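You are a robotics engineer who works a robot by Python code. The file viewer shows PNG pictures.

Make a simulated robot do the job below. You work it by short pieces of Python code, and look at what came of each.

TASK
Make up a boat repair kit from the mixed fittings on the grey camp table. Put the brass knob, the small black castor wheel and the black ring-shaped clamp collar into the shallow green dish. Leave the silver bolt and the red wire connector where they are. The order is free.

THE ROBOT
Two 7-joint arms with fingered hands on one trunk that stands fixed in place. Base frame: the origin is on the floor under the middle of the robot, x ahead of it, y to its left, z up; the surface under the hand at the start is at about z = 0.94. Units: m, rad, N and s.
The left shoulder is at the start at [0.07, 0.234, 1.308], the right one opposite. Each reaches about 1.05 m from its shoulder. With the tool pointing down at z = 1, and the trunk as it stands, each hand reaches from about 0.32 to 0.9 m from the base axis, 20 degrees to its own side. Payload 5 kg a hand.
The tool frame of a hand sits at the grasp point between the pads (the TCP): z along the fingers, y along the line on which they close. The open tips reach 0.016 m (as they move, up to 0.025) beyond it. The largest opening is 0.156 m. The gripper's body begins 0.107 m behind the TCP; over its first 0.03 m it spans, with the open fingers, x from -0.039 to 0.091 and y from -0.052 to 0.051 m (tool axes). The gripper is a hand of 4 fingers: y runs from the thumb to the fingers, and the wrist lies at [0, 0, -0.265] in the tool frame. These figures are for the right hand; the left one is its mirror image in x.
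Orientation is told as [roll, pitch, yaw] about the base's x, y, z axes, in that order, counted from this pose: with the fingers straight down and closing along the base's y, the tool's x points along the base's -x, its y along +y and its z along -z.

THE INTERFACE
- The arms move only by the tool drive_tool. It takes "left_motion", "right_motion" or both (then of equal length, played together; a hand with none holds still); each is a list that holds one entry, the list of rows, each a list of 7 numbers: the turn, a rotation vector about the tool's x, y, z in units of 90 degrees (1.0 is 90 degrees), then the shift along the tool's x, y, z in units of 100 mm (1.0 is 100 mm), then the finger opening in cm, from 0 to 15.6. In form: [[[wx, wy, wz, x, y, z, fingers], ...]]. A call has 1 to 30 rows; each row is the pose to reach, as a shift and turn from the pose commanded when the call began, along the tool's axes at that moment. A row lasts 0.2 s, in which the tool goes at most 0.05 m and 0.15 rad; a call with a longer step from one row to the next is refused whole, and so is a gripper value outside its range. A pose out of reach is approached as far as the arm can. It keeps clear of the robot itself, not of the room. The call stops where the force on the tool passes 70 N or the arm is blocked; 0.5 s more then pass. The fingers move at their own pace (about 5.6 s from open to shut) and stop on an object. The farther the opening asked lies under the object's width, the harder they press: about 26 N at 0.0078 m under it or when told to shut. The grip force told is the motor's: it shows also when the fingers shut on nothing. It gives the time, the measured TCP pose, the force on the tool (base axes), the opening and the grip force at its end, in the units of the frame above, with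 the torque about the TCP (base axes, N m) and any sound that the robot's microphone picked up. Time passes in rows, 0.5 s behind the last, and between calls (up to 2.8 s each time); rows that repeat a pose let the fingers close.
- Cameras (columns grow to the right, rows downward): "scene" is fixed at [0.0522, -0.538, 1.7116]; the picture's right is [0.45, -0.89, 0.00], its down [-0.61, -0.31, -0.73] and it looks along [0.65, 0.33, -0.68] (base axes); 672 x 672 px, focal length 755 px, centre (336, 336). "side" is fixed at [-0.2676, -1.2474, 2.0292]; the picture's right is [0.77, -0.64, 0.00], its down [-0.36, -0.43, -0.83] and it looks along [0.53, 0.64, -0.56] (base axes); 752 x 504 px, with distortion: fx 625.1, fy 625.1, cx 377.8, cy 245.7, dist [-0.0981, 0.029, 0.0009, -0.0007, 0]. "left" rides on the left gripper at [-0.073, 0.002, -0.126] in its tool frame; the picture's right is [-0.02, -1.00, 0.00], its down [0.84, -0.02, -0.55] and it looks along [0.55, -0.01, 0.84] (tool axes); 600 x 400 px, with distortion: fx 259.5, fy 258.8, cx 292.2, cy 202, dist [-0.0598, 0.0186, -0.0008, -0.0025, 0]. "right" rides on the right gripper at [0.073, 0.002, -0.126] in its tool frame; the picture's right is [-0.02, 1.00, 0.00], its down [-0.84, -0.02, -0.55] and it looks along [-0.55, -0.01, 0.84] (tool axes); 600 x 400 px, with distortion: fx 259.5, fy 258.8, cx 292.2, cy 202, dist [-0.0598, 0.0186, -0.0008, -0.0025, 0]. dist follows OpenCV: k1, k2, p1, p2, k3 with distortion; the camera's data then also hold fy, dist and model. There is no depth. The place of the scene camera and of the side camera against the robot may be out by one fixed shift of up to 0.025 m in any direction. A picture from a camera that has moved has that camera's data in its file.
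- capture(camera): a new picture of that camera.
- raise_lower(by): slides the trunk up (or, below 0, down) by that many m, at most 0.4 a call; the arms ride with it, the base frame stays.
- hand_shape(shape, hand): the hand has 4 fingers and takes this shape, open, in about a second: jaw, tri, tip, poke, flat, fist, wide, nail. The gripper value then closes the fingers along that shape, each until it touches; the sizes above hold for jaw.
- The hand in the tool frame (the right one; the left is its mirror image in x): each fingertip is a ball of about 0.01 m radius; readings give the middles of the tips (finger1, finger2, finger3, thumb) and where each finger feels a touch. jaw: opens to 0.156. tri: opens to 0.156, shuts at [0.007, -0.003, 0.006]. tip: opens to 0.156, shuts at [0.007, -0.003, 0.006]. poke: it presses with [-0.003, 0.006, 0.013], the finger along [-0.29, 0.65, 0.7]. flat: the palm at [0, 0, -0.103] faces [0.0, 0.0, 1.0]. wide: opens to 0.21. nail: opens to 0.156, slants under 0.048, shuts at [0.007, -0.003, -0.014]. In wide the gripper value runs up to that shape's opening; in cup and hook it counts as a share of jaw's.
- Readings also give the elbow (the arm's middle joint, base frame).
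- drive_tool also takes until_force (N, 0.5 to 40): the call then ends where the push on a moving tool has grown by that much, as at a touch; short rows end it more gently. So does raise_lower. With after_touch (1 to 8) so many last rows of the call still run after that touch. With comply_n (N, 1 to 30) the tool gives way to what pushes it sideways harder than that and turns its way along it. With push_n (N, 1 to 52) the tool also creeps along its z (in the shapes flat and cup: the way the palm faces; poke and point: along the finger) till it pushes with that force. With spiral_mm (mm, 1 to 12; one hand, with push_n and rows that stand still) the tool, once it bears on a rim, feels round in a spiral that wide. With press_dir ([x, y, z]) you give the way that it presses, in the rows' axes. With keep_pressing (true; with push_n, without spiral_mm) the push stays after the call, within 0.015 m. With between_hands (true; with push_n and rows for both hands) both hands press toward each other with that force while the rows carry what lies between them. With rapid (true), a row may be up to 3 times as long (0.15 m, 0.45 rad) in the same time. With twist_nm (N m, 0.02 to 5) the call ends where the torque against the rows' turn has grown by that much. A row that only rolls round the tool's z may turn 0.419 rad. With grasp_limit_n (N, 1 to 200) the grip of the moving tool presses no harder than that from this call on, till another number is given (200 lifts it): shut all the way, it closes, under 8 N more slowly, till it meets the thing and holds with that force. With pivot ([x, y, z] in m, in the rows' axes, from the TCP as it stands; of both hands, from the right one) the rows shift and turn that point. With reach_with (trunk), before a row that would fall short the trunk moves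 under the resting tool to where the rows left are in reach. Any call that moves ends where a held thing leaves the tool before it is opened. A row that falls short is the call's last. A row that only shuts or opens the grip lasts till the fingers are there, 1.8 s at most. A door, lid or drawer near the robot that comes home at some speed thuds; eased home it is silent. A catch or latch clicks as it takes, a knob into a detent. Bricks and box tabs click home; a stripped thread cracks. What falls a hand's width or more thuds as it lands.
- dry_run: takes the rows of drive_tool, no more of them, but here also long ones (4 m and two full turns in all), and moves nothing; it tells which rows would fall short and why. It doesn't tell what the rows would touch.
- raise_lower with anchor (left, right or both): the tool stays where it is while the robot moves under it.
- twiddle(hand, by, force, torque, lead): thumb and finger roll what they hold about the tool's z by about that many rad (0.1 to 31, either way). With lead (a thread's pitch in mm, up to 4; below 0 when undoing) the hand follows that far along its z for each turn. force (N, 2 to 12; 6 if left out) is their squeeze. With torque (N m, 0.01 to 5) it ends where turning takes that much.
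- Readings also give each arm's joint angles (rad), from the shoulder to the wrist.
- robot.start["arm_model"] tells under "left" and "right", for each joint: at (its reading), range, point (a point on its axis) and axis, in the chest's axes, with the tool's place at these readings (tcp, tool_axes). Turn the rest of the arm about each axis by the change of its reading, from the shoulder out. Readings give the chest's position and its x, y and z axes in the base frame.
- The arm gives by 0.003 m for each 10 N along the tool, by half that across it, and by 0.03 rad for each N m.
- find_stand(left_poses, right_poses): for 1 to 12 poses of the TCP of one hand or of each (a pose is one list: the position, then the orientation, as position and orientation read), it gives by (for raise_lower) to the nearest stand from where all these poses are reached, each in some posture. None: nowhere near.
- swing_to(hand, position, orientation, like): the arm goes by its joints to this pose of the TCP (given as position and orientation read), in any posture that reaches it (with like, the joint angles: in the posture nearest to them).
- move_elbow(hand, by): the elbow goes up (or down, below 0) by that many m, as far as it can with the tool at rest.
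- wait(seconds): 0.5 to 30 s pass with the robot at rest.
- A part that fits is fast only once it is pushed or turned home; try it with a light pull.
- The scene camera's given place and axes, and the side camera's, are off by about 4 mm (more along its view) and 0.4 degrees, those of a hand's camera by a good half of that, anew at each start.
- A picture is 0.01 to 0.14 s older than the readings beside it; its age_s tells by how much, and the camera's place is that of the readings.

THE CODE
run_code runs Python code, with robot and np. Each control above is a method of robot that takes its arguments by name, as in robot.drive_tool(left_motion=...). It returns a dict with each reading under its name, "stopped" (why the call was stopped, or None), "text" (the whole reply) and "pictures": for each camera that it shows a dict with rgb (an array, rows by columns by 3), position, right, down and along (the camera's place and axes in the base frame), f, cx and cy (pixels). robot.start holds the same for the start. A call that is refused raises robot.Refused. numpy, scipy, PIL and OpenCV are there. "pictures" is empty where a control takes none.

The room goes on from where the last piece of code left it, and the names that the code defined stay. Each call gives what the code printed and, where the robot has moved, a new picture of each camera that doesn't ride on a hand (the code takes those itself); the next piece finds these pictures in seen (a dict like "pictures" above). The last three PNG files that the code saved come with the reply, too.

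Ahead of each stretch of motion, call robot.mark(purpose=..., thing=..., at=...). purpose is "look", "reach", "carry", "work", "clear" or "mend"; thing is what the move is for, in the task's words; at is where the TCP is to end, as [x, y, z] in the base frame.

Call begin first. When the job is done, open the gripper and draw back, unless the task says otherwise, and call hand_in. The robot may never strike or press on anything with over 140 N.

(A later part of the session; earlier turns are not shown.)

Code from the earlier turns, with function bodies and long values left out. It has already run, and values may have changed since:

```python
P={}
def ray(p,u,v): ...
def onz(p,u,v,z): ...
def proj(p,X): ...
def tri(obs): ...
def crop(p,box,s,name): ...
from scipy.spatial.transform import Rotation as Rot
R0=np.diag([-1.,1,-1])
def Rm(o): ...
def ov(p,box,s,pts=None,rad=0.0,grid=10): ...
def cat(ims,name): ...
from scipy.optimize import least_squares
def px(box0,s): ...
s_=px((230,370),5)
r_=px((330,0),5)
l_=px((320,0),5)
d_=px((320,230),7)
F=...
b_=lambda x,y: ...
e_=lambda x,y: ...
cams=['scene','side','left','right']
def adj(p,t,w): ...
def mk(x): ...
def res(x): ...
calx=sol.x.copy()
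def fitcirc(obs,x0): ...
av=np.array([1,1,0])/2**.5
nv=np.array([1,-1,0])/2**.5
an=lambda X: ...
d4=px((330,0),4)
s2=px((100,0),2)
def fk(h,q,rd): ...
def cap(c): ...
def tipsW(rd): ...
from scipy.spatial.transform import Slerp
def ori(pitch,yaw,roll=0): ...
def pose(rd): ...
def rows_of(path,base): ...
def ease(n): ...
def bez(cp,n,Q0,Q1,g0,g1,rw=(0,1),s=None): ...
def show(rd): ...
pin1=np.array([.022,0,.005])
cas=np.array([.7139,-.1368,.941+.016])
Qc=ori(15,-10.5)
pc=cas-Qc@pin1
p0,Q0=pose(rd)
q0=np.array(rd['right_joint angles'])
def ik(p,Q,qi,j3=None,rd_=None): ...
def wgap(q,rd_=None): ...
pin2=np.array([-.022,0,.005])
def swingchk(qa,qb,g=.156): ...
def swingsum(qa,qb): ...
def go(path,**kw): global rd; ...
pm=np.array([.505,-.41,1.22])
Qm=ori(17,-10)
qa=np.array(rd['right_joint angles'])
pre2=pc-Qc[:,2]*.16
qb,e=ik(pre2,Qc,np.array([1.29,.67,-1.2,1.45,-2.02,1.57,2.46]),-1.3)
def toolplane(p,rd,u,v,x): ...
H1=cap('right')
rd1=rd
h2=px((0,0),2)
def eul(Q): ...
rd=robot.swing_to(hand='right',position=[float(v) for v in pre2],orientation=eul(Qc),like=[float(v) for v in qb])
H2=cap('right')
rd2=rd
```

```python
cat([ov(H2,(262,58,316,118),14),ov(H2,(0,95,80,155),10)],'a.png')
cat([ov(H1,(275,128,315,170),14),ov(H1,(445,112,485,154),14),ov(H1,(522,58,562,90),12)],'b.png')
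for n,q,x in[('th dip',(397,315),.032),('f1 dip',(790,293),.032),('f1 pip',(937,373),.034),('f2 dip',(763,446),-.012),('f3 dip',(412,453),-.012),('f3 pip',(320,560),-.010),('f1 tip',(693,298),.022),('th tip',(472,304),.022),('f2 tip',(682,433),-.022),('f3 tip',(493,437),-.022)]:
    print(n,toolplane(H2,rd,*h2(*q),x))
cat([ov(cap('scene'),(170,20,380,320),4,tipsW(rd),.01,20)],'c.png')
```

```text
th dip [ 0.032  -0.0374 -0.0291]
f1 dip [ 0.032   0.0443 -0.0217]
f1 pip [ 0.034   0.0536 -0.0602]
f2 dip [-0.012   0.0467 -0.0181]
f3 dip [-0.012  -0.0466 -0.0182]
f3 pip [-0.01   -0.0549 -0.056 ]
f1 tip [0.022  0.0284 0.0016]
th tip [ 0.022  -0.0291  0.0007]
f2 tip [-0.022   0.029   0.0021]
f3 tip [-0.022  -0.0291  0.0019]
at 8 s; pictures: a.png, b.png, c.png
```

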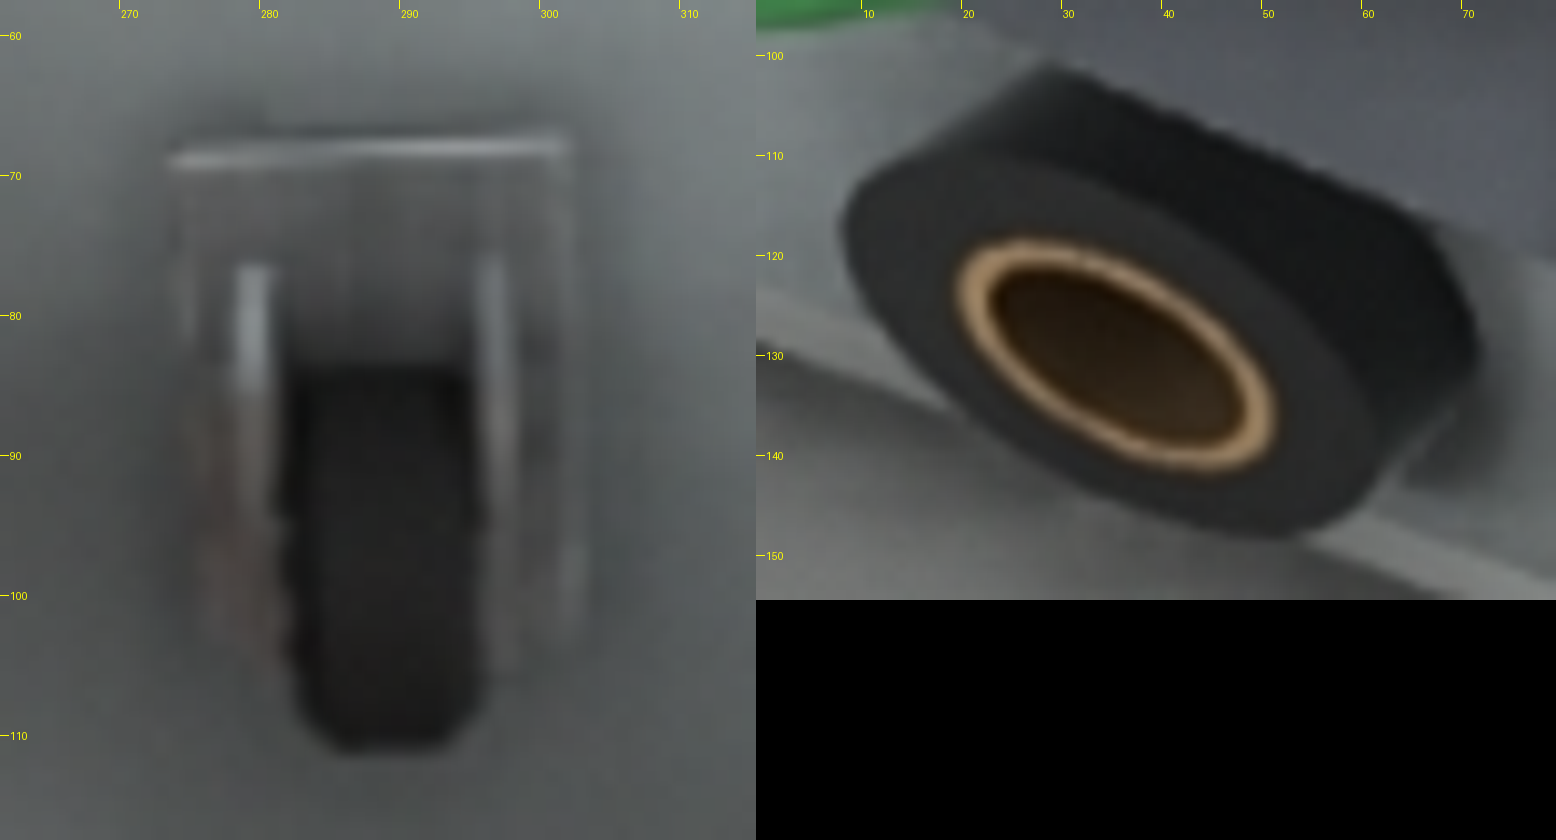

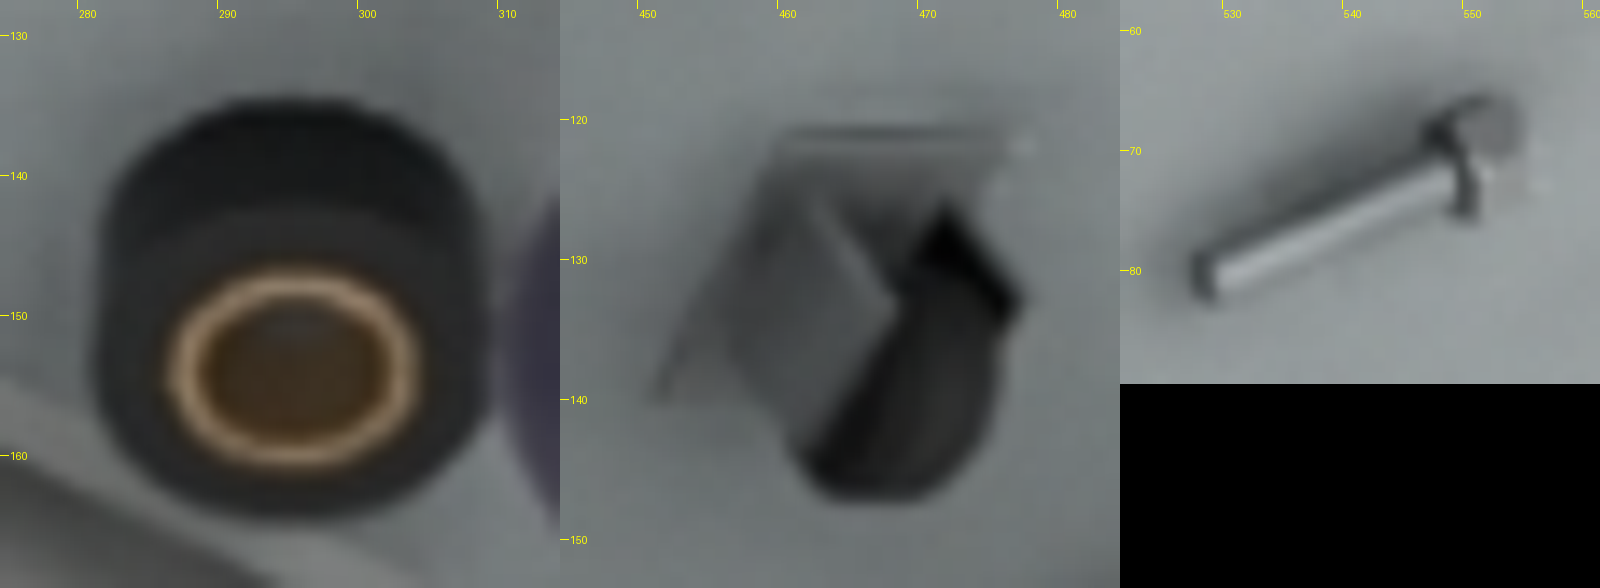

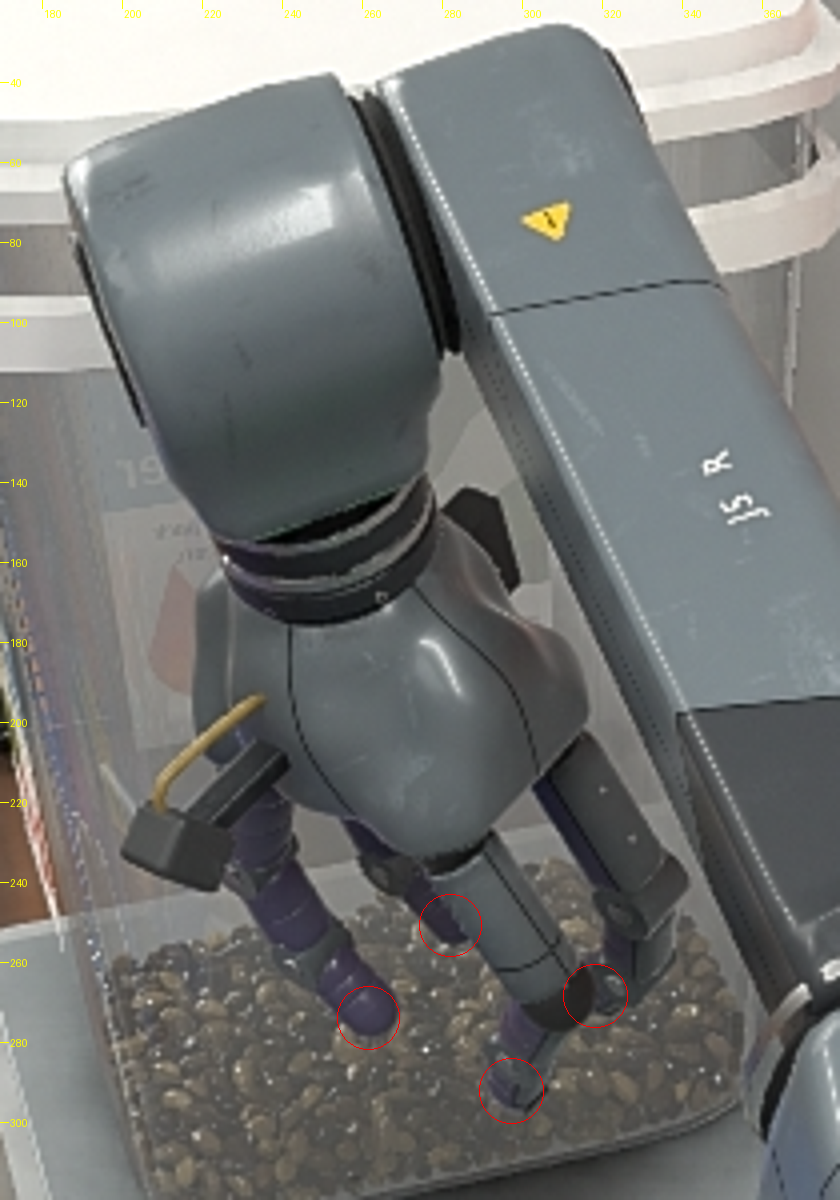

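```python
S2=cap('scene');D2=cap('side')
def toolpl(p,pp,Q,u,v,k,val):
    o,d=ray(p,u,v);o=Q.T@(o-pp);d=Q.T@d;return (o+d*(val-o[k])/d[k]).round(4)
c4=px((170,20),4)
for q in[(465,488),(498,497),(521,575),(510,592),(122,850),(215,890),(150,805)]:
    print(q,[toolpl(S2,*pose(rd),*c4(*q),1,y) for y in(-.015,0,.015)])
cat([ov(S2,(0,0,130,130),6),ov(D2,(275,75,345,140),11)],'a.png')
cat([ov(D2,(340,110,430,230),8)],'b.png')
# refit with the hand pictures
g1=px((275,128),14);g2=lambda x,y:px((445,112),14)(x-560,y);g3=lambda x,y:px((522,58),12)(x-1120,y)
k1=px((262,58),14);k2=lambda x,y:px((0,95),10)(x-756,y);s16=px((280,330),16)
F['ring'].update(H1=g1(293,372),H2=k2(1115,353))
F['bolttip'].update(H1=g3(1204,277));F['bolthead'].update(H1=g3(1485,160))
F['plA']={'scene':s16(150,545),'H2':k1(571,143),'H1':g2(1030,140)}
F['plB']={'scene':s16(405,680),'H2':k1(167,160),'H1':g2(783,140)}
F['plC']={'scene':s16(672,432),'H2':k1(200,650),'H1':g2(648,403)}
F['forkA']={'scene':s16(245,345),'H2':k1(512,390),'H1':g2(1027,303)}
F['forkB']={'scene':s16(398,408),'H2':k1(240,395),'H1':g2(895,308)}
F['redtop'].update(H2=h2(460,385))
P['H1']=H1;P['H2']=H2;QH={'right':Q0,'H1':pose(rd1)[1],'H2':pose(rd2)[1]}
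def mk(x):
    C={c:adj(P[c],x[6*i:6*i+3]+(x[24:27] if i<2 else 0),x[6*i+3:6*i+6]) for i,c in enumerate(cams[:3])}
    for c,Q in QH.items():C[c]=adj(P[c],Q@x[18:21],Q@x[21:24])
    return C
names=list(F)
X0=np.array([tri([(P[c],*uv) for c,uv in F[n].items()])[0] for n in names])
sol=least_squares(res,np.r_[calx[:18],np.zeros(6),calx[24:27],X0.ravel()],loss='soft_l1')
print(sol.cost,sol.x[:24].reshape(4,6).round(4),sol.x[24:27]); C=mk(sol.x); calx=sol.x.copy()
XX=dict(zip(names,sol.x[27:].reshape(-1,3)))
for n in names:print(n,XX[n].round(4),{c:(proj(C[c],XX[n])[0]-uv).round(1).tolist() for c,uv in F[n].items()})
```

```text
(465, 488) [array([-0.0388, -0.015 , -0.1805]), array([-0.0518,  0.    , -0.1647]), array([-0.0649,  0.015 , -0.1489])]
(498, 497) [array([-0.0495, -0.015 , -0.169 ]), array([-0.0629,  0.    , -0.1528]), array([-0.0763,  0.015 , -0.1366])]
(521, 575) [array([-0.0502, -0.015 , -0.14  ]), array([-0.0637,  0.    , -0.123 ]), array([-0.0771,  0.015 , -0.1059])]
(510, 592) [array([-0.0445, -0.015 , -0.1383]), array([-0.0578,  0.    , -0.1212]), array([-0.0711,  0.015 , -0.1041])]
(122, 850) [array([ 0.1051, -0.015 , -0.1756]), array([ 0.0963,  0.    , -0.1596]), array([ 0.0875,  0.015 , -0.1436])]
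(215, 890) [array([ 0.0842, -0.015 , -0.14  ]), array([ 0.0748,  0.    , -0.1229]), array([ 0.0654,  0.015 , -0.1059])]
(150, 805) [array([ 0.0922, -0.015 , -0.1799]), array([ 0.083 ,  0.    , -0.1641]), array([ 0.0739,  0.015 , -0.1482])]
18.792701468683354 [[ 0.0008  0.0008 -0.0006  0.0055  0.0047 -0.0012]
 [-0.0011 -0.0005  0.0004 -0.003   0.0064  0.0019]
 [-0.0005 -0.0009  0.     -0.0014  0.0004 -0.0021]
 [ 0.0007  0.0017 -0.0023 -0.0001  0.0043 -0.0008]] [-0.00708617  0.00772113 -0.00450958]
lcdA [ 0.4859 -0.2297  0.9842] {'scene': [-0.1, -0.2], 'right': [-0.2, -0.5], 'left': [-0.1, -0.0], 'side': [0.3, -0.3]}
lcdB [ 0.4698 -0.2136  0.9674] {'scene': [0.2, 0.0], 'right': [-0.1, 0.1], 'left': [-0.1, 0.1], 'side': [-0.6, -0.3]}
lcdC [ 0.417  -0.2668  0.9667] {'scene': [-0.1, -0.2], 'right': [-0.3, -0.2], 'side': [-0.2, -0.1]}
lcdD [ 0.4327 -0.2831  0.9845] {'scene': [0.0, 0.1], 'right': [0.2, 0.1], 'side': [0.3, 0.1]}
ring [ 0.6862 -0.4361  0.9648] {'scene': [-0.0, -0.1], 'right': [-0.8, -0.0], 'side': [0.1, -0.2], 'H1': [0.2, -0.1], 'H2': [-0.0, -0.2]}
bolthead [ 0.6197 -0.044   0.9499] {'scene': [0.1, -0.2], 'right': [-0.9, -0.1], 'left': [-0.0, 0.1], 'H1': [0.4, 0.0]}
bolttip [ 0.631  -0.068   0.9469] {'scene': [-0.2, 0.6], 'right': [-0.4, 0.2], 'left': [0.3, -0.1], 'H1': [0.8, 0.2]}
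knob [ 0.7786 -0.2879  0.9661] {'scene': [0.2, -0.3], 'side': [0.4, 0.6], 'right': [0.7, -0.5]}
button [ 0.3926 -0.3018  0.979 ] {'scene': [-0.2, -0.2], 'right': [-0.1, -0.2], 'side': [0.5, 0.3]}
castor [ 0.7148 -0.1386  0.9632] {'scene': [0.0, -0.1], 'side': [-0.1, 0.1]}
redtop [ 0.8342 -0.2515  0.9653] {'scene': [-0.1, 0.1], 'side': [-0.2, 0.5], 'H2': [0.0, 0.5]}
plA [ 0.6956 -0.119   0.9414] {'scene': [-0.5, -0.0], 'H2': [-0.1, 0.2], 'H1': [-0.2, -0.1]}
plB [ 0.6905 -0.1488  0.9416] {'scene': [0.2, 0.4], 'H2': [-0.0, 0.1], 'H1': [0.4, 0.1]}
plC [ 0.7285 -0.156   0.9424] {'scene': [0.4, 0.2], 'H2': [0.1, -0.1], 'H1': [0.4, 0.2]}
forkA [ 0.7045 -0.1256  0.9615] {'scene': [-0.0, -0.0], 'H2': [-0.0, -0.0], 'H1': [-0.1, 0.0]}
forkB [ 0.6987 -0.1444  0.9663] {'scene': [0.0, 0.3], 'H2': [0.0, -0.0], 'H1': [0.1, 0.3]}
at 8 s; pictures: a.png, b.png
```

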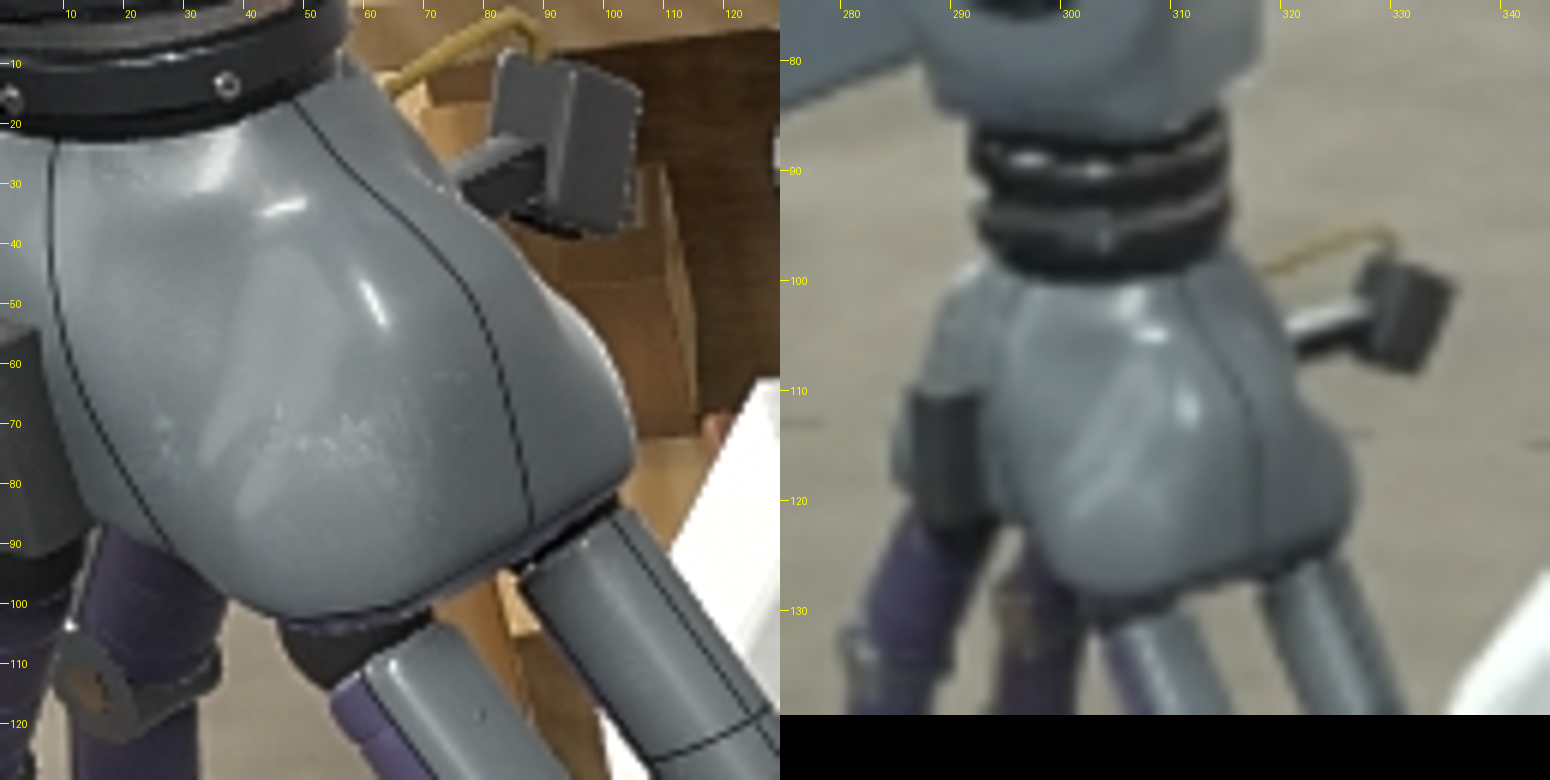

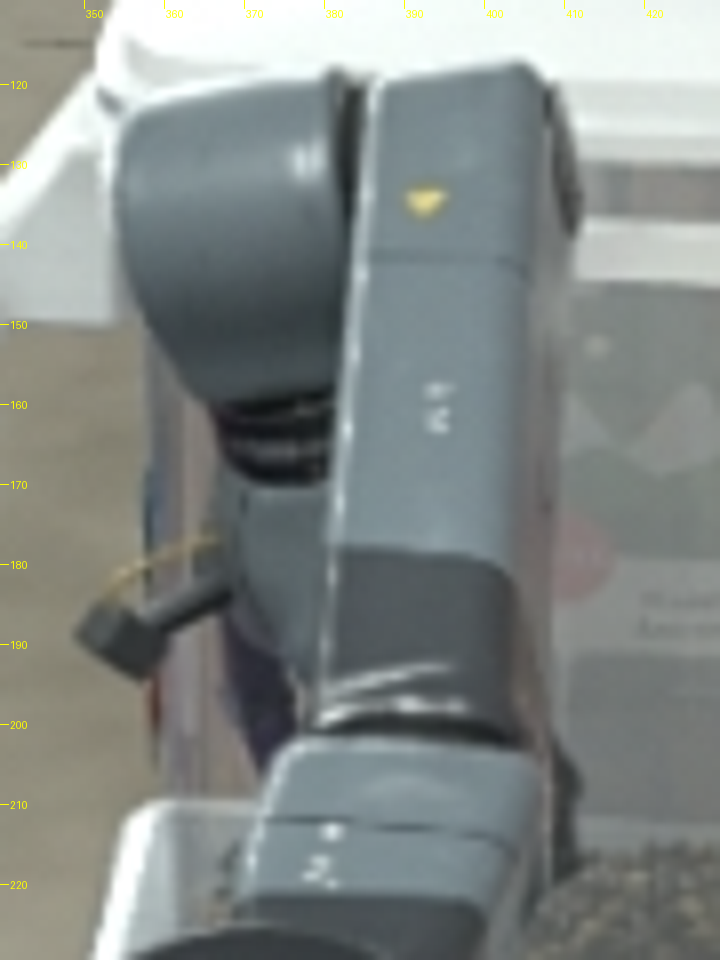

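```python
S,D=C['scene'],C['side'];L=C['left'];R=C['right']
rim=[(S,s_(*q)) for q in[(408,280),(715,47),(1028,285),(735,518),(500,445),(950,440),(500,115),(930,115)]]+[(R,r_(*q)) for q in[(428,820),(760,508),(926,660),(570,970),(545,595)]]+[(L,l_(*q)) for q in [(880,590),(1030,724),(1320,158),(1020,300)]]+[(D,d_(*q)) for q in [(360,400),(748,400),(555,519),(555,287)]]+[(C['H1'],h2(*q)) for q in[(646,205),(903,150),(810,59)]]
bot=[(S,s_(*q)) for q in[(710,198),(467,370),(961,380),(540,252),(890,260)]]+[(L,l_(*q)) for q in [(1256,340),(960,641),(1150,560)]]+[(R,r_(*q)) for q in[(790,650),(540,881)]]+[(C['H1'],h2(*q)) for q in[(735,249),(853,135)]]
print(fitcirc(rim,[.6,-.3,1.05,.07]),fitcirc(bot,[.6,-.3,1.0,.06]))
print('wall',an(tri([(S,*s2(1081,398)),(D,*d4(703,824))])[0]))
def fingers(w,w2=None):
    out=[]
    for x,ww in((.022,w),(-.022,w if w2 is None else w2)):
        al=np.radians(np.interp(ww,[0,.02,.04,.06,.156],[48,42,36,30,0]))
        T=np.array([ww/2+.0095,.005]);Dp=T+.028*np.array([np.sin(al),-np.cos(al)]);Pp=np.array([.0505+(ww-.02)*.2,-.057]);M=np.array([.035,-.107])
        ch=np.vstack([np.linspace(T,Dp,5),np.linspace(Dp,Pp,6)[1:],np.linspace(Pp,M,5)[1:]])
        for s in(1,-1): out.append(np.c_[np.full(len(ch),x),s*ch[:,0],ch[:,1]])
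    return np.vstack(out)
def d_dish(X):
    r=np.hypot(X[:,0],X[:,1]);A=np.array([.0567,0]);B=np.array([.0675,.039]);Pq=np.c_[r,X[:,2]]
    t=np.clip((Pq-A)@(B-A)/((B-A)@(B-A)),0,1);return np.linalg.norm(Pq-A-t[:,None]*(B-A),axis=1)
def d_cyl(X,c,r,z0,z1):
    a=np.hypot(X[:,0]-c[0],X[:,1]-c[1])-r;b=np.maximum(z0-X[:,2],X[:,2]-z1)
    return np.hypot(np.maximum(a,0),np.maximum(b,0))+np.minimum(np.maximum(a,b),0)
def d_box(Y,h): 
    q=np.abs(Y)-h;return np.linalg.norm(np.maximum(q,0),axis=1)+np.minimum(q.max(1),0)
def d_cas(X,c,yaw):
    Y=(X-[c[0],c[1],0])@Rot.from_euler('z',yaw,degrees=True).as_matrix()
    return np.minimum.reduce([d_box(Y,[.0195,.015,.0025]),d_box(Y,[.0115,.01,.023]),d_cyl(Y[:,[0,2,1]],[0,.021],.015,-.0065,.0065)])
def lay(v,ret=False):
    cx,cy,cyaw,cp,rx,ry,ryaw,kx,ky,kyaw,kp=v;o={}
    Xc=(fingers(.029)-pin1)@ori(cp,cyaw).T+[cx,cy,.018]
    o['c-dish']=d_dish(Xc).min()-.01
    Xr=np.vstack([fingers(.058),fingers(.045)]);Xr=(Xr-pin2)@ori(9,ryaw).T+[rx,ry,.023]
    o['r-dish']=d_dish(Xr).min()-.01;o['r-cas']=d_cas(Xr,(cx,cy),cyaw).min()-.01
    o['ring-cas']=d_cas(np.array([[rx,ry,0]]),(cx,cy),cyaw)[0]-.026;o['ring-wall']=.0575-.026-np.hypot(rx,ry)
    Xk=np.vstack([fingers(.039),fingers(.03,.022)]);Xk=(Xk-pin1)@ori(kp,kyaw).T+[kx,ky,.021]
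    o['k-dish']=d_dish(Xk).min()-.01;o['k-cas']=d_cas(Xk,(cx,cy),cyaw).min()-.01;o['k-ring']=d_cyl(Xk,(rx,ry),.026,0,.025).min()-.01
    o['knob-cas']=d_cas(np.array([[kx,ky,0]]),(cx,cy),cyaw)[0]-.012;o['knob-ring']=np.hypot(kx-rx,ky-ry)-.0415;o['knob-wall']=.0567-.012-np.hypot(kx,ky)
    return o if ret else -min(o.values())
from scipy.optimize import differential_evolution as DE
for kb in((-120,120),(-70,70),(-40,40)):
    s=DE(lay,[(-.035,.035),(-.035,.035),(-60,60),(5,45),(0,.03),(-.01,.01),(-.01,.01),(-.045,.045),(-.045,.045),kb,(15,50)],seed=1,maxiter=150,popsize=12,tol=1e-4,polish=False)
    print(s.x.round(3),{k:round(float(v)*1000,1) for k,v in lay(s.x,1).items()})
```

```text
(array([ 0.5571, -0.313 ,  1.0568,  0.0688]), np.float64(0.0017)) (array([ 0.5561, -0.3137,  1.0184,  0.0567]), np.float64(0.0014))
wall [0.1294 0.8492 1.3302]
[-2.60000e-02  1.10000e-02 -2.50460e+01  6.72100e+00  2.90000e-02
  0.00000e+00  9.00000e-03 -9.00000e-03 -3.80000e-02 -1.04335e+02
  4.36120e+01] {'c-dish': 4.3, 'r-dish': 1.6, 'r-cas': 4.4, 'ring-cas': 9.2, 'ring-wall': 2.1, 'k-dish': 3.1, 'k-cas': 10.8, 'k-ring': 3.0, 'knob-cas': 15.3, 'knob-ring': 12.7, 'knob-wall': 5.6}
[-2.4000e-02 -1.4000e-02  3.8994e+01  7.8940e+00  2.7000e-02 -0.0000e+00
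 -0.0000e+00 -2.5000e-02  3.9000e-02  3.2625e+01  1.9982e+01] {'c-dish': 1.8, 'r-dish': 0.5, 'r-cas': -0.7, 'ring-cas': 3.2, 'ring-wall': 4.7, 'k-dish': -1.8, 'k-cas': 1.7, 'k-ring': 1.2, 'knob-cas': 17.5, 'knob-ring': 23.7, 'knob-wall': -1.8}
[-3.2000e-02 -1.0000e-02  2.1710e+01  1.0265e+01  2.6000e-02  0.0000e+00
 -4.0000e-03 -2.1000e-02  4.2000e-02  2.6421e+01  3.9570e+01] {'c-dish': -0.1, 'r-dish': 0.2, 'r-cas': 4.9, 'ring-cas': 11.5, 'ring-wall': 5.9, 'k-dish': -1.8, 'k-cas': 0.4, 'k-ring': 0.2, 'knob-cas': 19.0, 'knob-ring': 20.6, 'knob-wall': -1.8}
at 8 s; pictures: none, as the robot has not moved
```

```python
dc=np.array([.5568,-.3133,1.0184]);zt=.9398
psi=-38
def indish(x,y,z): return dc+Rot.from_euler('z',psi,degrees=True).apply([x,y,z])
v=[-.026,-.011,24,9,.0275,0,0,-.009,.036,102,44]
print({k:round(float(x)*1000,1) for k,x in lay(v,1).items()})
cas=np.array([.7121,-.1375,.9555]);ring=np.array([.6862,-.4361,zt+.02]);knob=np.array([.7786,-.2879,zt+.02])
def at(X,pitch,yaw,pin=pin1): Q=ori(pitch,yaw);return X-Q@pin,Q
poses={'cas':at(cas,9,-10.3),'casP':at(indish(-.026,-.011,.017),9,psi+24),'ring':at(ring,12,-45,pin2),'ringUp':at(ring+[-.02,.02,.14],12,-45,pin2),'ringP':at(indish(.0275,0,.021),10,psi,pin2),'knob':at(knob,44,-20),'knobP':at(indish(-.009,.036,.021),44,psi+102)}
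qn=np.array(rd['right_joint angles'])
for k,(p,Q) in poses.items():
    for j3 in[-1.4,-1.0,-.6]:
        q,e=ik(p,Q,qn,j3);pts=fk('right',q,rd)[0]
        print(k,j3,q.round(2),round(e,3),pts[3].round(2),'wrist',an(pts[5]).round(3),round(wgap(q),3))
# seed box's near face, from the hand pictures
print([an(onz(C['H2'],*h2(*q),zt)) for q in[(860,130),(720,262)]])
for q in[(632,700),(630,500)]:
    o,d=ray(C['H2'],*h2(*q));print([an(o+d*(n-o@nv)/(d@nv)) for n in(.71,.73)])
o,d=ray(C['H2'],*h2(665,762));print('band',[an(o+d*(n-o@nv)/(d@nv)) for n in(.70,.72,.74)])
o,d=ray(C['H2'],*h2(770,785));print('band',[an(o+d*(n-o@av)/(d@av)) for n in(.48,.5,.52)])
o,d=ray(S,*s2(400,192));print('band S',[an(o+d*(n-o@av)/(d@av)) for n in(.48,.5,.52)])
```

```text
{'c-dish': 4.3, 'r-dish': 1.0, 'r-cas': 3.3, 'ring-cas': 7.8, 'ring-wall': 4.0, 'k-dish': 3.1, 'k-cas': 11.0, 'k-ring': 0.3, 'knob-cas': 13.9, 'knob-ring': 9.8, 'knob-wall': 7.6}
cas -1.4 [ 1.35  0.62 -1.4   1.25 -1.87  1.45  2.38] 0.0 [ 0.37 -0.41  1.25] wrist [0.395 0.584 1.225] 0.15
cas -1.0 [ 1.1   0.55 -1.    1.27 -2.15  1.61  2.31] 0.0 [ 0.36 -0.39  1.18] wrist [0.395 0.584 1.225] 0.149
cas -0.6 [ 0.88  0.4  -0.6   1.32 -2.49  1.78  2.17] 0.0 [ 0.34 -0.35  1.12] wrist [0.395 0.584 1.225] 0.148
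casP -1.4 [ 1.43  1.35 -1.4   1.95 -1.71  1.51  2.42] 0.0 [ 0.18 -0.57  1.3 ] wrist [0.148 0.573 1.305] 0.16
casP -1.0 [ 1.06  1.31 -1.    1.95 -1.77  1.58  2.4 ] 0.0 [ 0.18 -0.57  1.27] wrist [0.148 0.573 1.305] 0.16
casP -0.6 [ 0.72  1.22 -0.6   1.95 -1.88  1.7   2.37] 0.0 [ 0.18 -0.56  1.22] wrist [0.148 0.573 1.305] 0.16
ring -1.4 [ 1.31  1.15 -1.4   1.45 -1.86  1.4   2.68] 0.0 [ 0.24 -0.54  1.27] wrist [0.177 0.716 1.219] 0.017
ring -1.0 [ 1.01  1.1  -1.    1.46 -2.    1.5   2.64] 0.0 [ 0.24 -0.53  1.22] wrist [0.177 0.716 1.219] 0.017
ring -0.6 [ 0.74  0.99 -0.6   1.48 -2.19  1.63  2.57] 0.0 [ 0.23 -0.52  1.17] wrist [0.177 0.716 1.219] 0.018
ringUp -1.4 [ 1.55  1.18 -1.4   1.56 -1.77  1.64  2.71] 0.0 [ 0.23 -0.55  1.31] wrist [0.177 0.688 1.359] 0.045
ringUp -1.0 [ 1.24  1.14 -1.    1.57 -1.91  1.74  2.68] 0.0 [ 0.24 -0.54  1.27] wrist [0.177 0.688 1.359] 0.045
ringUp -0.6 [ 0.95  1.03 -0.6   1.58 -2.1   1.88  2.62] 0.0 [ 0.25 -0.52  1.21] wrist [0.177 0.688 1.359] 0.046
ringP -1.4 [ 1.43  1.29 -1.4   1.91 -1.76  1.57  2.85] 0.0 [ 0.2  -0.56  1.29] wrist [0.167 0.574 1.301] 0.159
ringP -1.0 [ 1.07  1.25 -1.    1.91 -1.85  1.66  2.83] 0.0 [ 0.2  -0.56  1.26] wrist [0.167 0.574 1.301] 0.159
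ringP -0.6 [ 0.74  1.14 -0.6   1.92 -1.98  1.79  2.78] 0.0 [ 0.2  -0.54  1.21] wrist [0.167 0.574 1.301] 0.158
knob -1.4 [ 1.28  0.94 -1.4   1.6  -2.44  1.14  2.75] 0.0 [ 0.3  -0.5   1.24] wrist [0.274 0.599 1.169] 0.139
knob -1.0 [ 0.97  0.89 -1.    1.62 -2.58  1.22  2.61] 0.0 [ 0.28 -0.49  1.18] wrist [0.274 0.599 1.169] 0.138
knob -0.6 [ 0.68  0.75 -0.6   1.64 -2.75  1.31  2.42] 0.0 [ 0.26 -0.46  1.11] wrist [0.274 0.599 1.169] 0.138
knobP -1.4 [ 1.17  1.57 -1.4   1.88 -0.95  0.89  0.45] 0.0 [ 0.1  -0.58  1.3 ] wrist [0.045 0.658 1.249] 0.088
knobP -1.0 [ 0.77  1.57 -1.    1.88 -0.95  0.89  0.45] 0.0 [ 0.1  -0.58  1.3 ] wrist [0.045 0.658 1.249] 0.088
knobP -0.6 [ 0.37  1.57 -0.6   1.88 -0.95  0.89  0.45] 0.0 [ 0.1  -0.58  1.3 ] wrist [0.045 0.658 1.249] 0.088
[array([0.5186, 0.4981, 0.9398]), array([0.5125, 0.5994, 0.9398])]
[array([0.5076, 0.71  , 1.1689]), array([0.5231, 0.73  , 1.1635])]
[array([0.5144, 0.71  , 1.0565]), array([0.5306, 0.73  , 1.0406])]
band [array([0.5162, 0.7   , 1.1947]), array([0.5333, 0.72  , 1.1915]), array([0.5504, 0.74  , 1.1884])]
band [array([0.48  , 0.6136, 1.2118]), array([0.5   , 0.6307, 1.2097]), array([0.52  , 0.6477, 1.2075])]
band S [array([0.48  , 0.6288, 1.3056]), array([0.5   , 0.6342, 1.2959]), array([0.52  , 0.6396, 1.2861])]
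at 8 s; pictures: none, as the robot has not moved
```

```python
pc,Qc=at(cas,11,-10.3)
robot.mark(purpose='reach',thing='small black castor wheel',at=[float(v) for v in pc.round(3)])
p,Q=pose(rd)
go(bez([p,pc+[-.006,.001,.06],pc],9,Q,Qc,4.2,4.2,(0,.7)));show(rd)
def hcap():
    p=cap('right');Q=pose(rd)[1];return adj(p,Q@calx[18:21],Q@calx[21:24])
print(pc,tipsW(rd).round(4))
H=hcap();cat([ov(H,(130,40,460,280),4,[cas],.001,20)],'a.png')
```

```text
time: 10.1
right_position: [0.7324, -0.1393, 0.9645]
right_orientation: [0.004, -0.193, -0.181]
right_ft_force: [-0.8, -0.3, 0.3]
right_ft_torque: [-0.02, -0.02, 0.01]
right_width: 0.0415
right_finger_force: 0.1
right_shape: tip
right_fingertips: [[0.0215, 0.0302, 0.0059], [-0.0217, 0.0305, 0.0052], [-0.0214, -0.0297, 0.0059], [0.0225, -0.0299, 0.0055]]
right_joint angles: [1.312, 0.623, -1.349, 1.311, -1.939, 1.452, 2.424]
right_elbow: [0.3693, -0.4148, 1.2363]
right joints allow a turn about the tool's z of: [0.524, -5.411]
trunk travel left (down, up): [-0.694, 0.246]
chest position: [0.0057, -0.0077, 1.3112]
stopped None
wrist [ 0.682 -0.131  1.225] axis [-0.61  0.78 -0.15] wall gap 0.159
[ 0.73240911 -0.14119079  0.96460593] [[ 0.7182 -0.106   0.9547]
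 [ 0.7598 -0.1133  0.9637]
 [ 0.7489 -0.1725  0.9627]
 [ 0.7064 -0.1649  0.9547]]
at 10 s; pictures: scene, side, a.png
```

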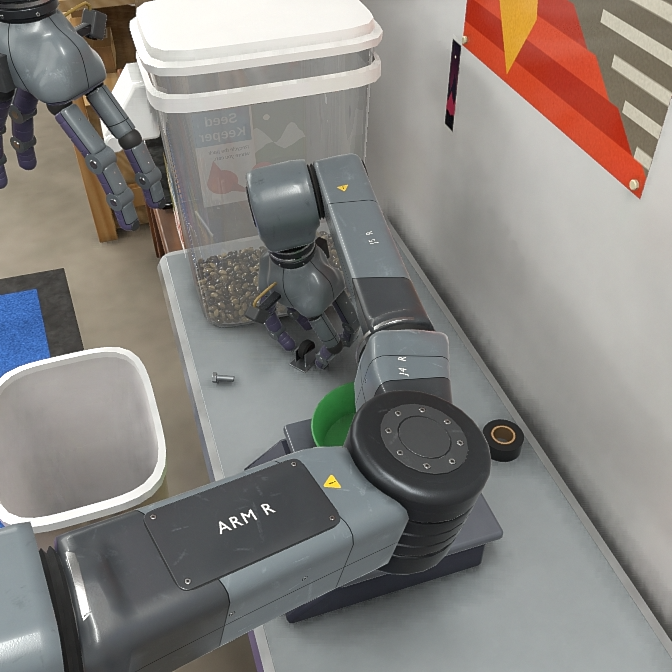

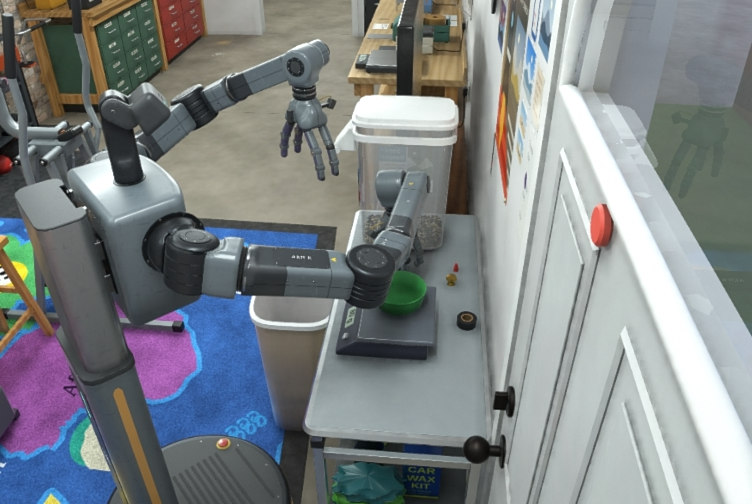

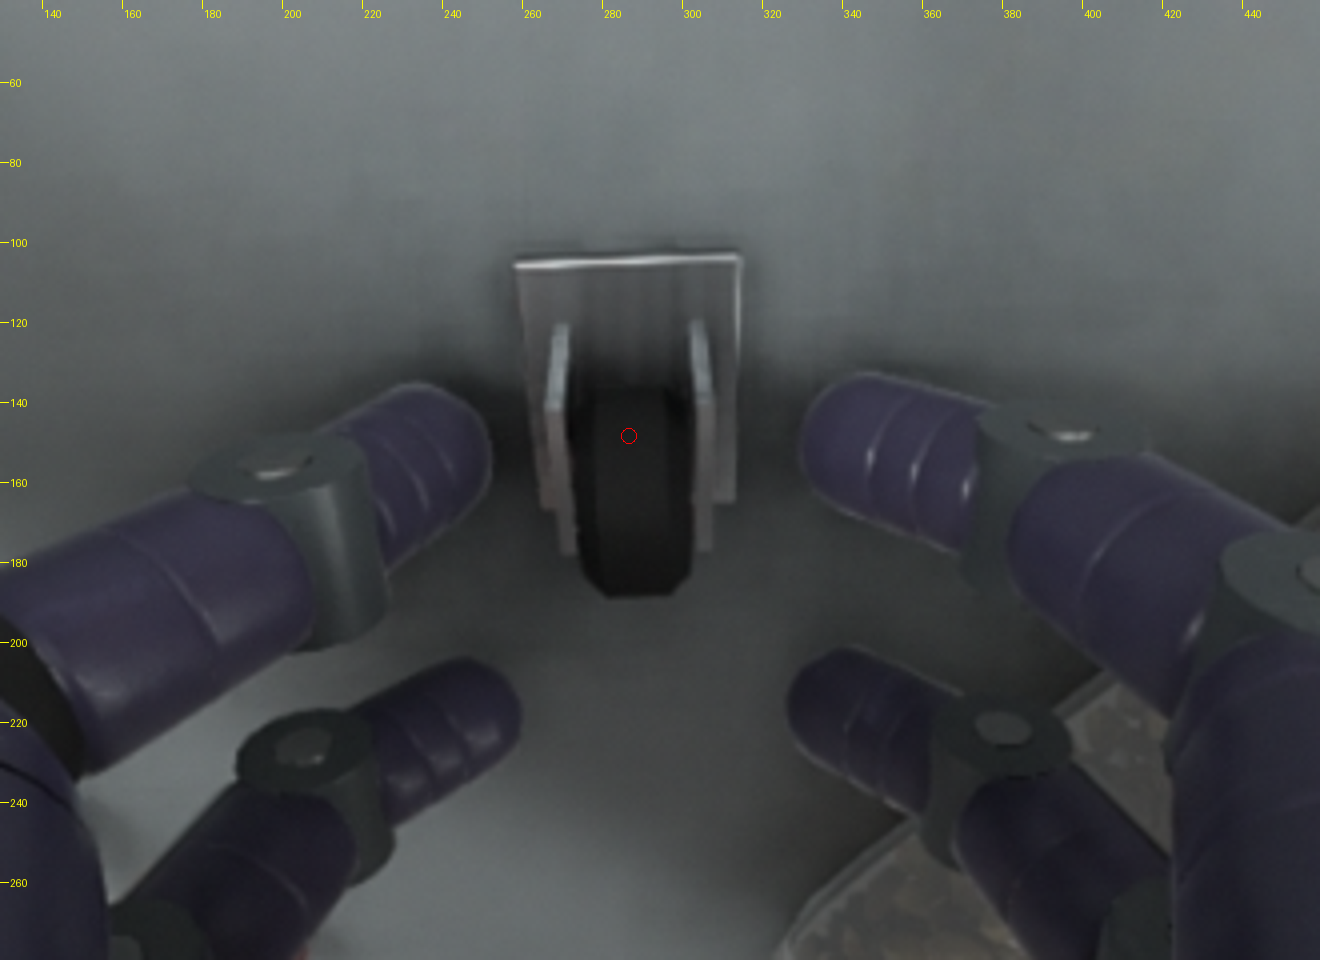

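```python
rd=robot.drive_tool(right_motion=[[[0,0,0,0,-.02,0,3.2],[0,0,0,0,-.02,0,1.0],[0,0,0,0,-.02,0,1.0]]],grasp_limit_n=15);show(rd)
H=hcap();cat([ov(H,(130,40,460,280),4,[cas],.001,20)],'a.png')
```

```text
time: 11.3
right_position: [0.7313, -0.1433, 0.9649]
right_orientation: [0.006, -0.193, -0.181]
right_ft_force: [-0.4, -0.5, 0.3]
right_mean force: [-0.25, 0.54, 0.38]
right_ft_torque: [0.01, -0.02, 0.0]
right_width: 0.0163
right_finger_force: 15.3
right_shape: tip
right_fingertips: [[0.0217, 0.0157, 0.0057], [-0.022, 0.0068, 0.0017], [-0.0217, -0.0068, 0.0024], [0.022, -0.0171, 0.0067]]
right_touch: [[0.0224, 0.01, 0.0062], -, -, [0.0217, -0.0095, 0.005]]
right_joint angles: [1.312, 0.63, -1.347, 1.316, -1.937, 1.452, 2.421]
right_elbow: [0.3674, -0.4151, 1.2369]
right joints allow a turn about the tool's z of: [0.524, -5.411]
trunk travel left (down, up): [-0.694, 0.246]
chest position: [0.0058, -0.0078, 1.3112]
stopped None
wrist [ 0.681 -0.136  1.225] axis [-0.61  0.78 -0.15] wall gap 0.157
at 11 s; pictures: scene, side, a.png
```

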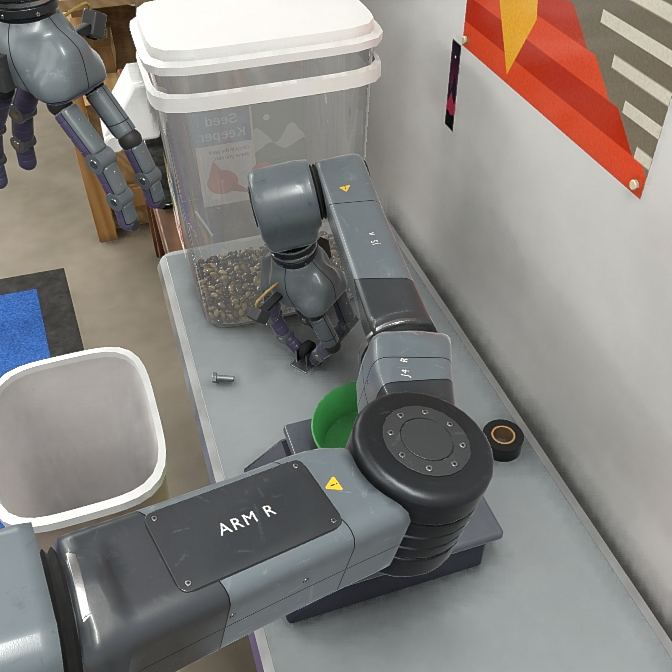

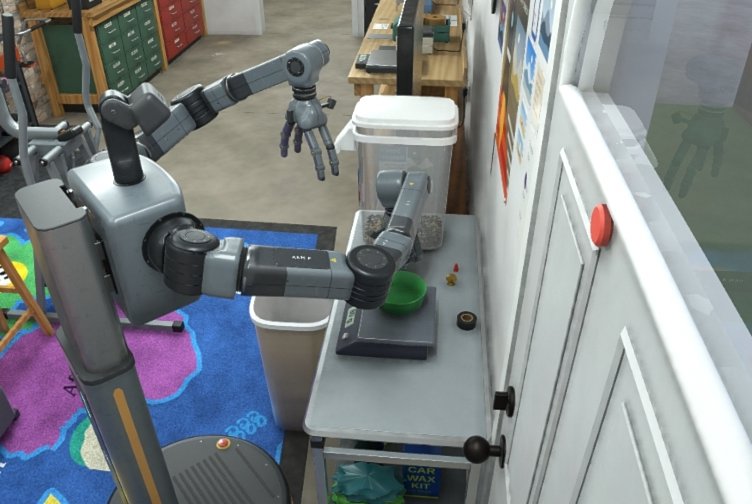

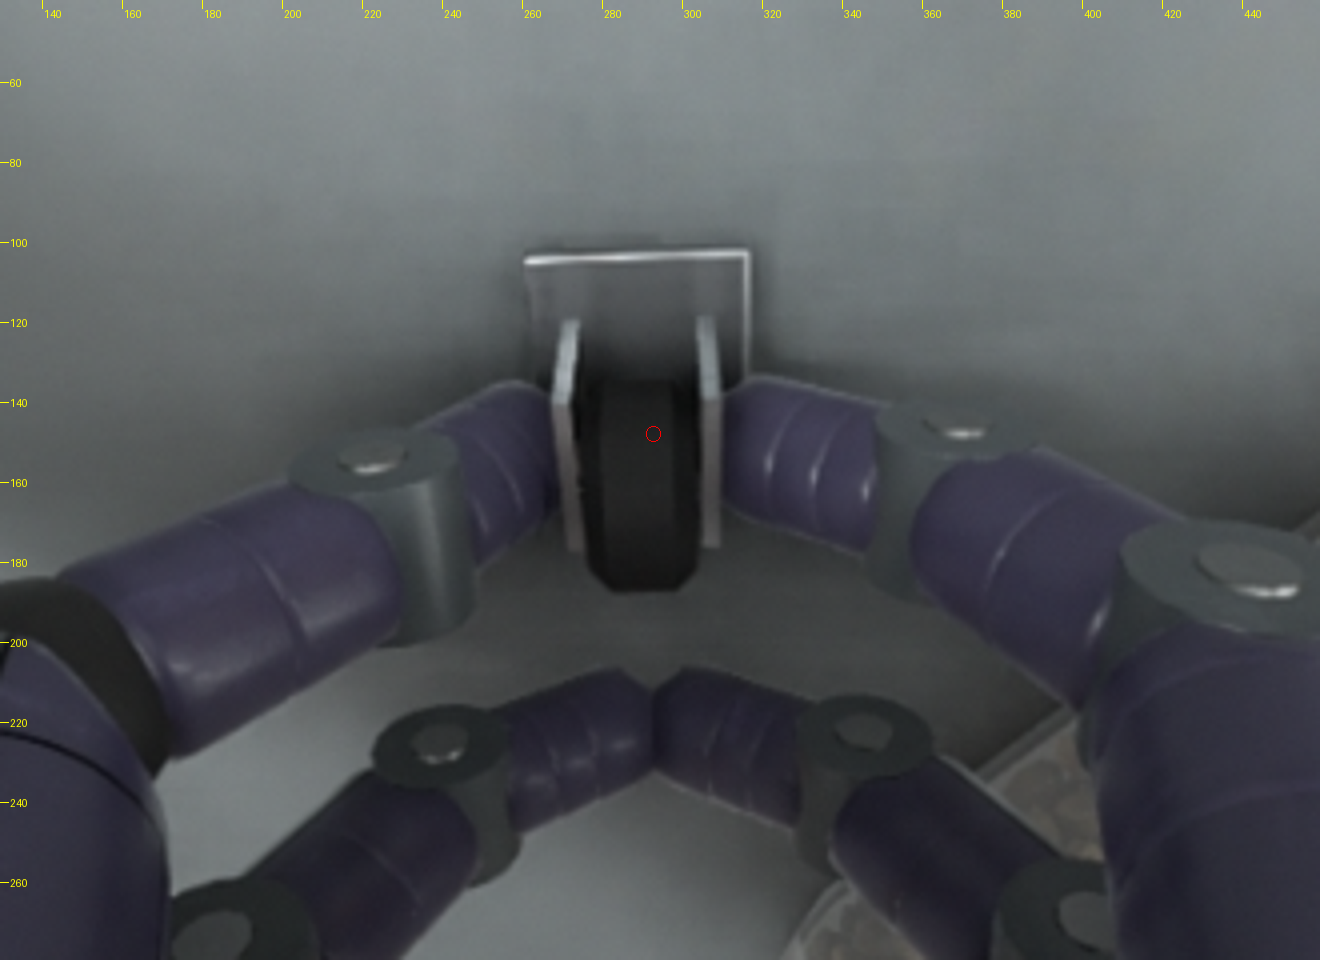

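```python
cmd=(pc+Qc@[0,-.002,0]+[-.0004,.0009,.0001],Qc)
def go(path,**kw):
    global rd,cmd
    rd=robot.drive_tool(right_motion=[rows_of(path,cmd)],**kw)
    p,Q=pose(rd)
    if rd['stopped'] or np.linalg.norm(p-path[-1][0])>.004: cmd=(p,Q);print('!! off',(p-path[-1][0]).round(4))
    else: cmd=(.7*path[-1][0]+.3*p,Slerp([0,1],Rot.from_matrix([path[-1][1],Q]))(.3).as_matrix());print('err',(p-path[-1][0]).round(4))
    return rd
import itertools
body=np.array([[x,y,z] for x in(-.039,0,.039) for y in(-.052,-.026,0,.026,.052) for z in(-.107,-.125,-.145)]+[[x,y,z] for (x,z) in[(.085,-.122),(.1,-.145),(.085,-.165),(.064,-.134),(.075,-.127),(.05,-.14)] for y in(-.014,0,.014)]+[[-.06,y,z] for y in(-.018,.018) for z in(-.135,-.18)])
def d_scale(X): return d_box(np.c_[X@av-.132,X@nv-.612,X[:,2]-.97],[.108,.092,.046])
def clear(path,w=None,obj=None):
    o={}
    def m(k,v):o[k]=min(o.get(k,9),float(np.min(v)))
    for p,Q,g in path:
        parts=[('f',p+fingers(w or g/100)@Q.T,.01),('b',p+body@Q.T,0)]
        if obj is not None:parts.append(('o',p+obj[0]@Q.T,obj[1]))
        for n,X,r in parts:
            m(n+'dish',d_dish(X-dc)-r);m(n+'scale',d_scale(X)-r);m(n+'wall',.848-X@nv-r);m(n+'box',.5-X@av-r);m(n+'table',X[:,2]-zt-r)
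            m(n+'red',d_cyl(X,(.8345,-.2515),.008,zt,zt+.026)-r)
    return {k:round(v*1000) for k,v in o.items()}
def dry(path): print(robot.dry_run(right_motion=[rows_of(path,cmd)])['text'].split('\n')[0])
pp,Qp=at(indish(-.026,-.011,.0157),10,psi+24)
casobj=(np.array([Qc.T@(cas+Rot.from_euler('z',-10.3,degrees=True).apply([x,y,-.0157])-pc) for x in(-.0195,0,.0195) for y in(-.015,.015)]),0)
p=cmd[0];e=pp+[0,0,.028]
path=bez([p,p+[-.02,0,.17],e+[.005,.005,.13],e],17,Qc,Qp,1.0,1.0,(.1,.8))
cl=clear(path,.02,casobj);print(cl);dry(path)
print(np.array([x for x,_,_ in path]).round(3))
if cl['fdish']>10 and cl['odish']>8:
    robot.mark(purpose='carry',thing='small black castor wheel',at=[float(v) for v in pp.round(3)])
    go(path);show(rd)
    H=hcap();th=np.linspace(0,2*np.pi,24,endpoint=False)
    circ=np.vstack([dc+np.c_[.0567*np.cos(th),.0567*np.sin(th),0*th],dc+np.c_[.0688*np.cos(th),.0688*np.sin(th),0*th+.0384]])
    cat([ov(H,(100,0,500,300),3,circ,.0007,20)],'a.png')
```

```text
{'fdish': 19, 'fscale': 36, 'fwall': 183, 'fbox': 26, 'ftable': 10, 'fred': 99, 'bdish': 102, 'bscale': 112, 'bwall': 186, 'bbox': 31, 'btable': 126, 'bred': 154, 'odish': 14, 'oscale': 30, 'owall': 223, 'obox': 72, 'otable': 4, 'ored': 135}
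every row is in reach
[[ 0.731 -0.142  0.968]
 [ 0.73  -0.143  0.979]
 [ 0.726 -0.144  0.996]
 [ 0.721 -0.148  1.017]
 [ 0.712 -0.154  1.04 ]
 [ 0.699 -0.165  1.065]
 [ 0.683 -0.179  1.089]
 [ 0.665 -0.196  1.109]
 [ 0.643 -0.217  1.126]
 [ 0.621 -0.239  1.136]
 [ 0.599 -0.261  1.139]
 [ 0.578 -0.282  1.134]
 [ 0.563 -0.297  1.119]
 [ 0.555 -0.306  1.101]
 [ 0.551 -0.31   1.085]
 [ 0.55  -0.311  1.075]
 [ 0.55  -0.311  1.071]]
!! off [0.0698 0.0683 0.0666]
time: 13.7
right_position: [0.6195, -0.2427, 1.1374]
right_orientation: [0.007, -0.186, -0.223]
right_ft_force: [-0.1, 0.6, -0.7]
right_ft_torque: [0.03, -0.02, -0.04]
right_width: 0.0081
right_finger_force: 0.1
right_shape: tip
right_fingertips: [[0.0225, 0.0132, 0.0064], [-0.0222, 0.0126, 0.0055], [-0.022, -0.014, 0.0061], [0.0218, -0.0143, 0.0059]]
right_joint angles: [1.452, 1.025, -1.208, 1.751, -1.742, 1.723, 2.473]
right_elbow: [0.2761, -0.5169, 1.2924]
right joints allow a turn about the tool's z of: [0.524, -5.411]
trunk travel left (down, up): [-0.694, 0.246]
chest position: [0.0034, -0.0096, 1.3116]
heard: thud
stopped in row 11 (right hand): the held thing left the tool; the commanded pose is now the measured one
stopped stopped in row 11 (right hand): the held thing left the tool; the commanded pose is now the measured one
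wrist [ 0.571 -0.234  1.398] axis [-0.61  0.77 -0.15] wall gap 0.165
at 14 s; pictures: scene, side, a.png
```

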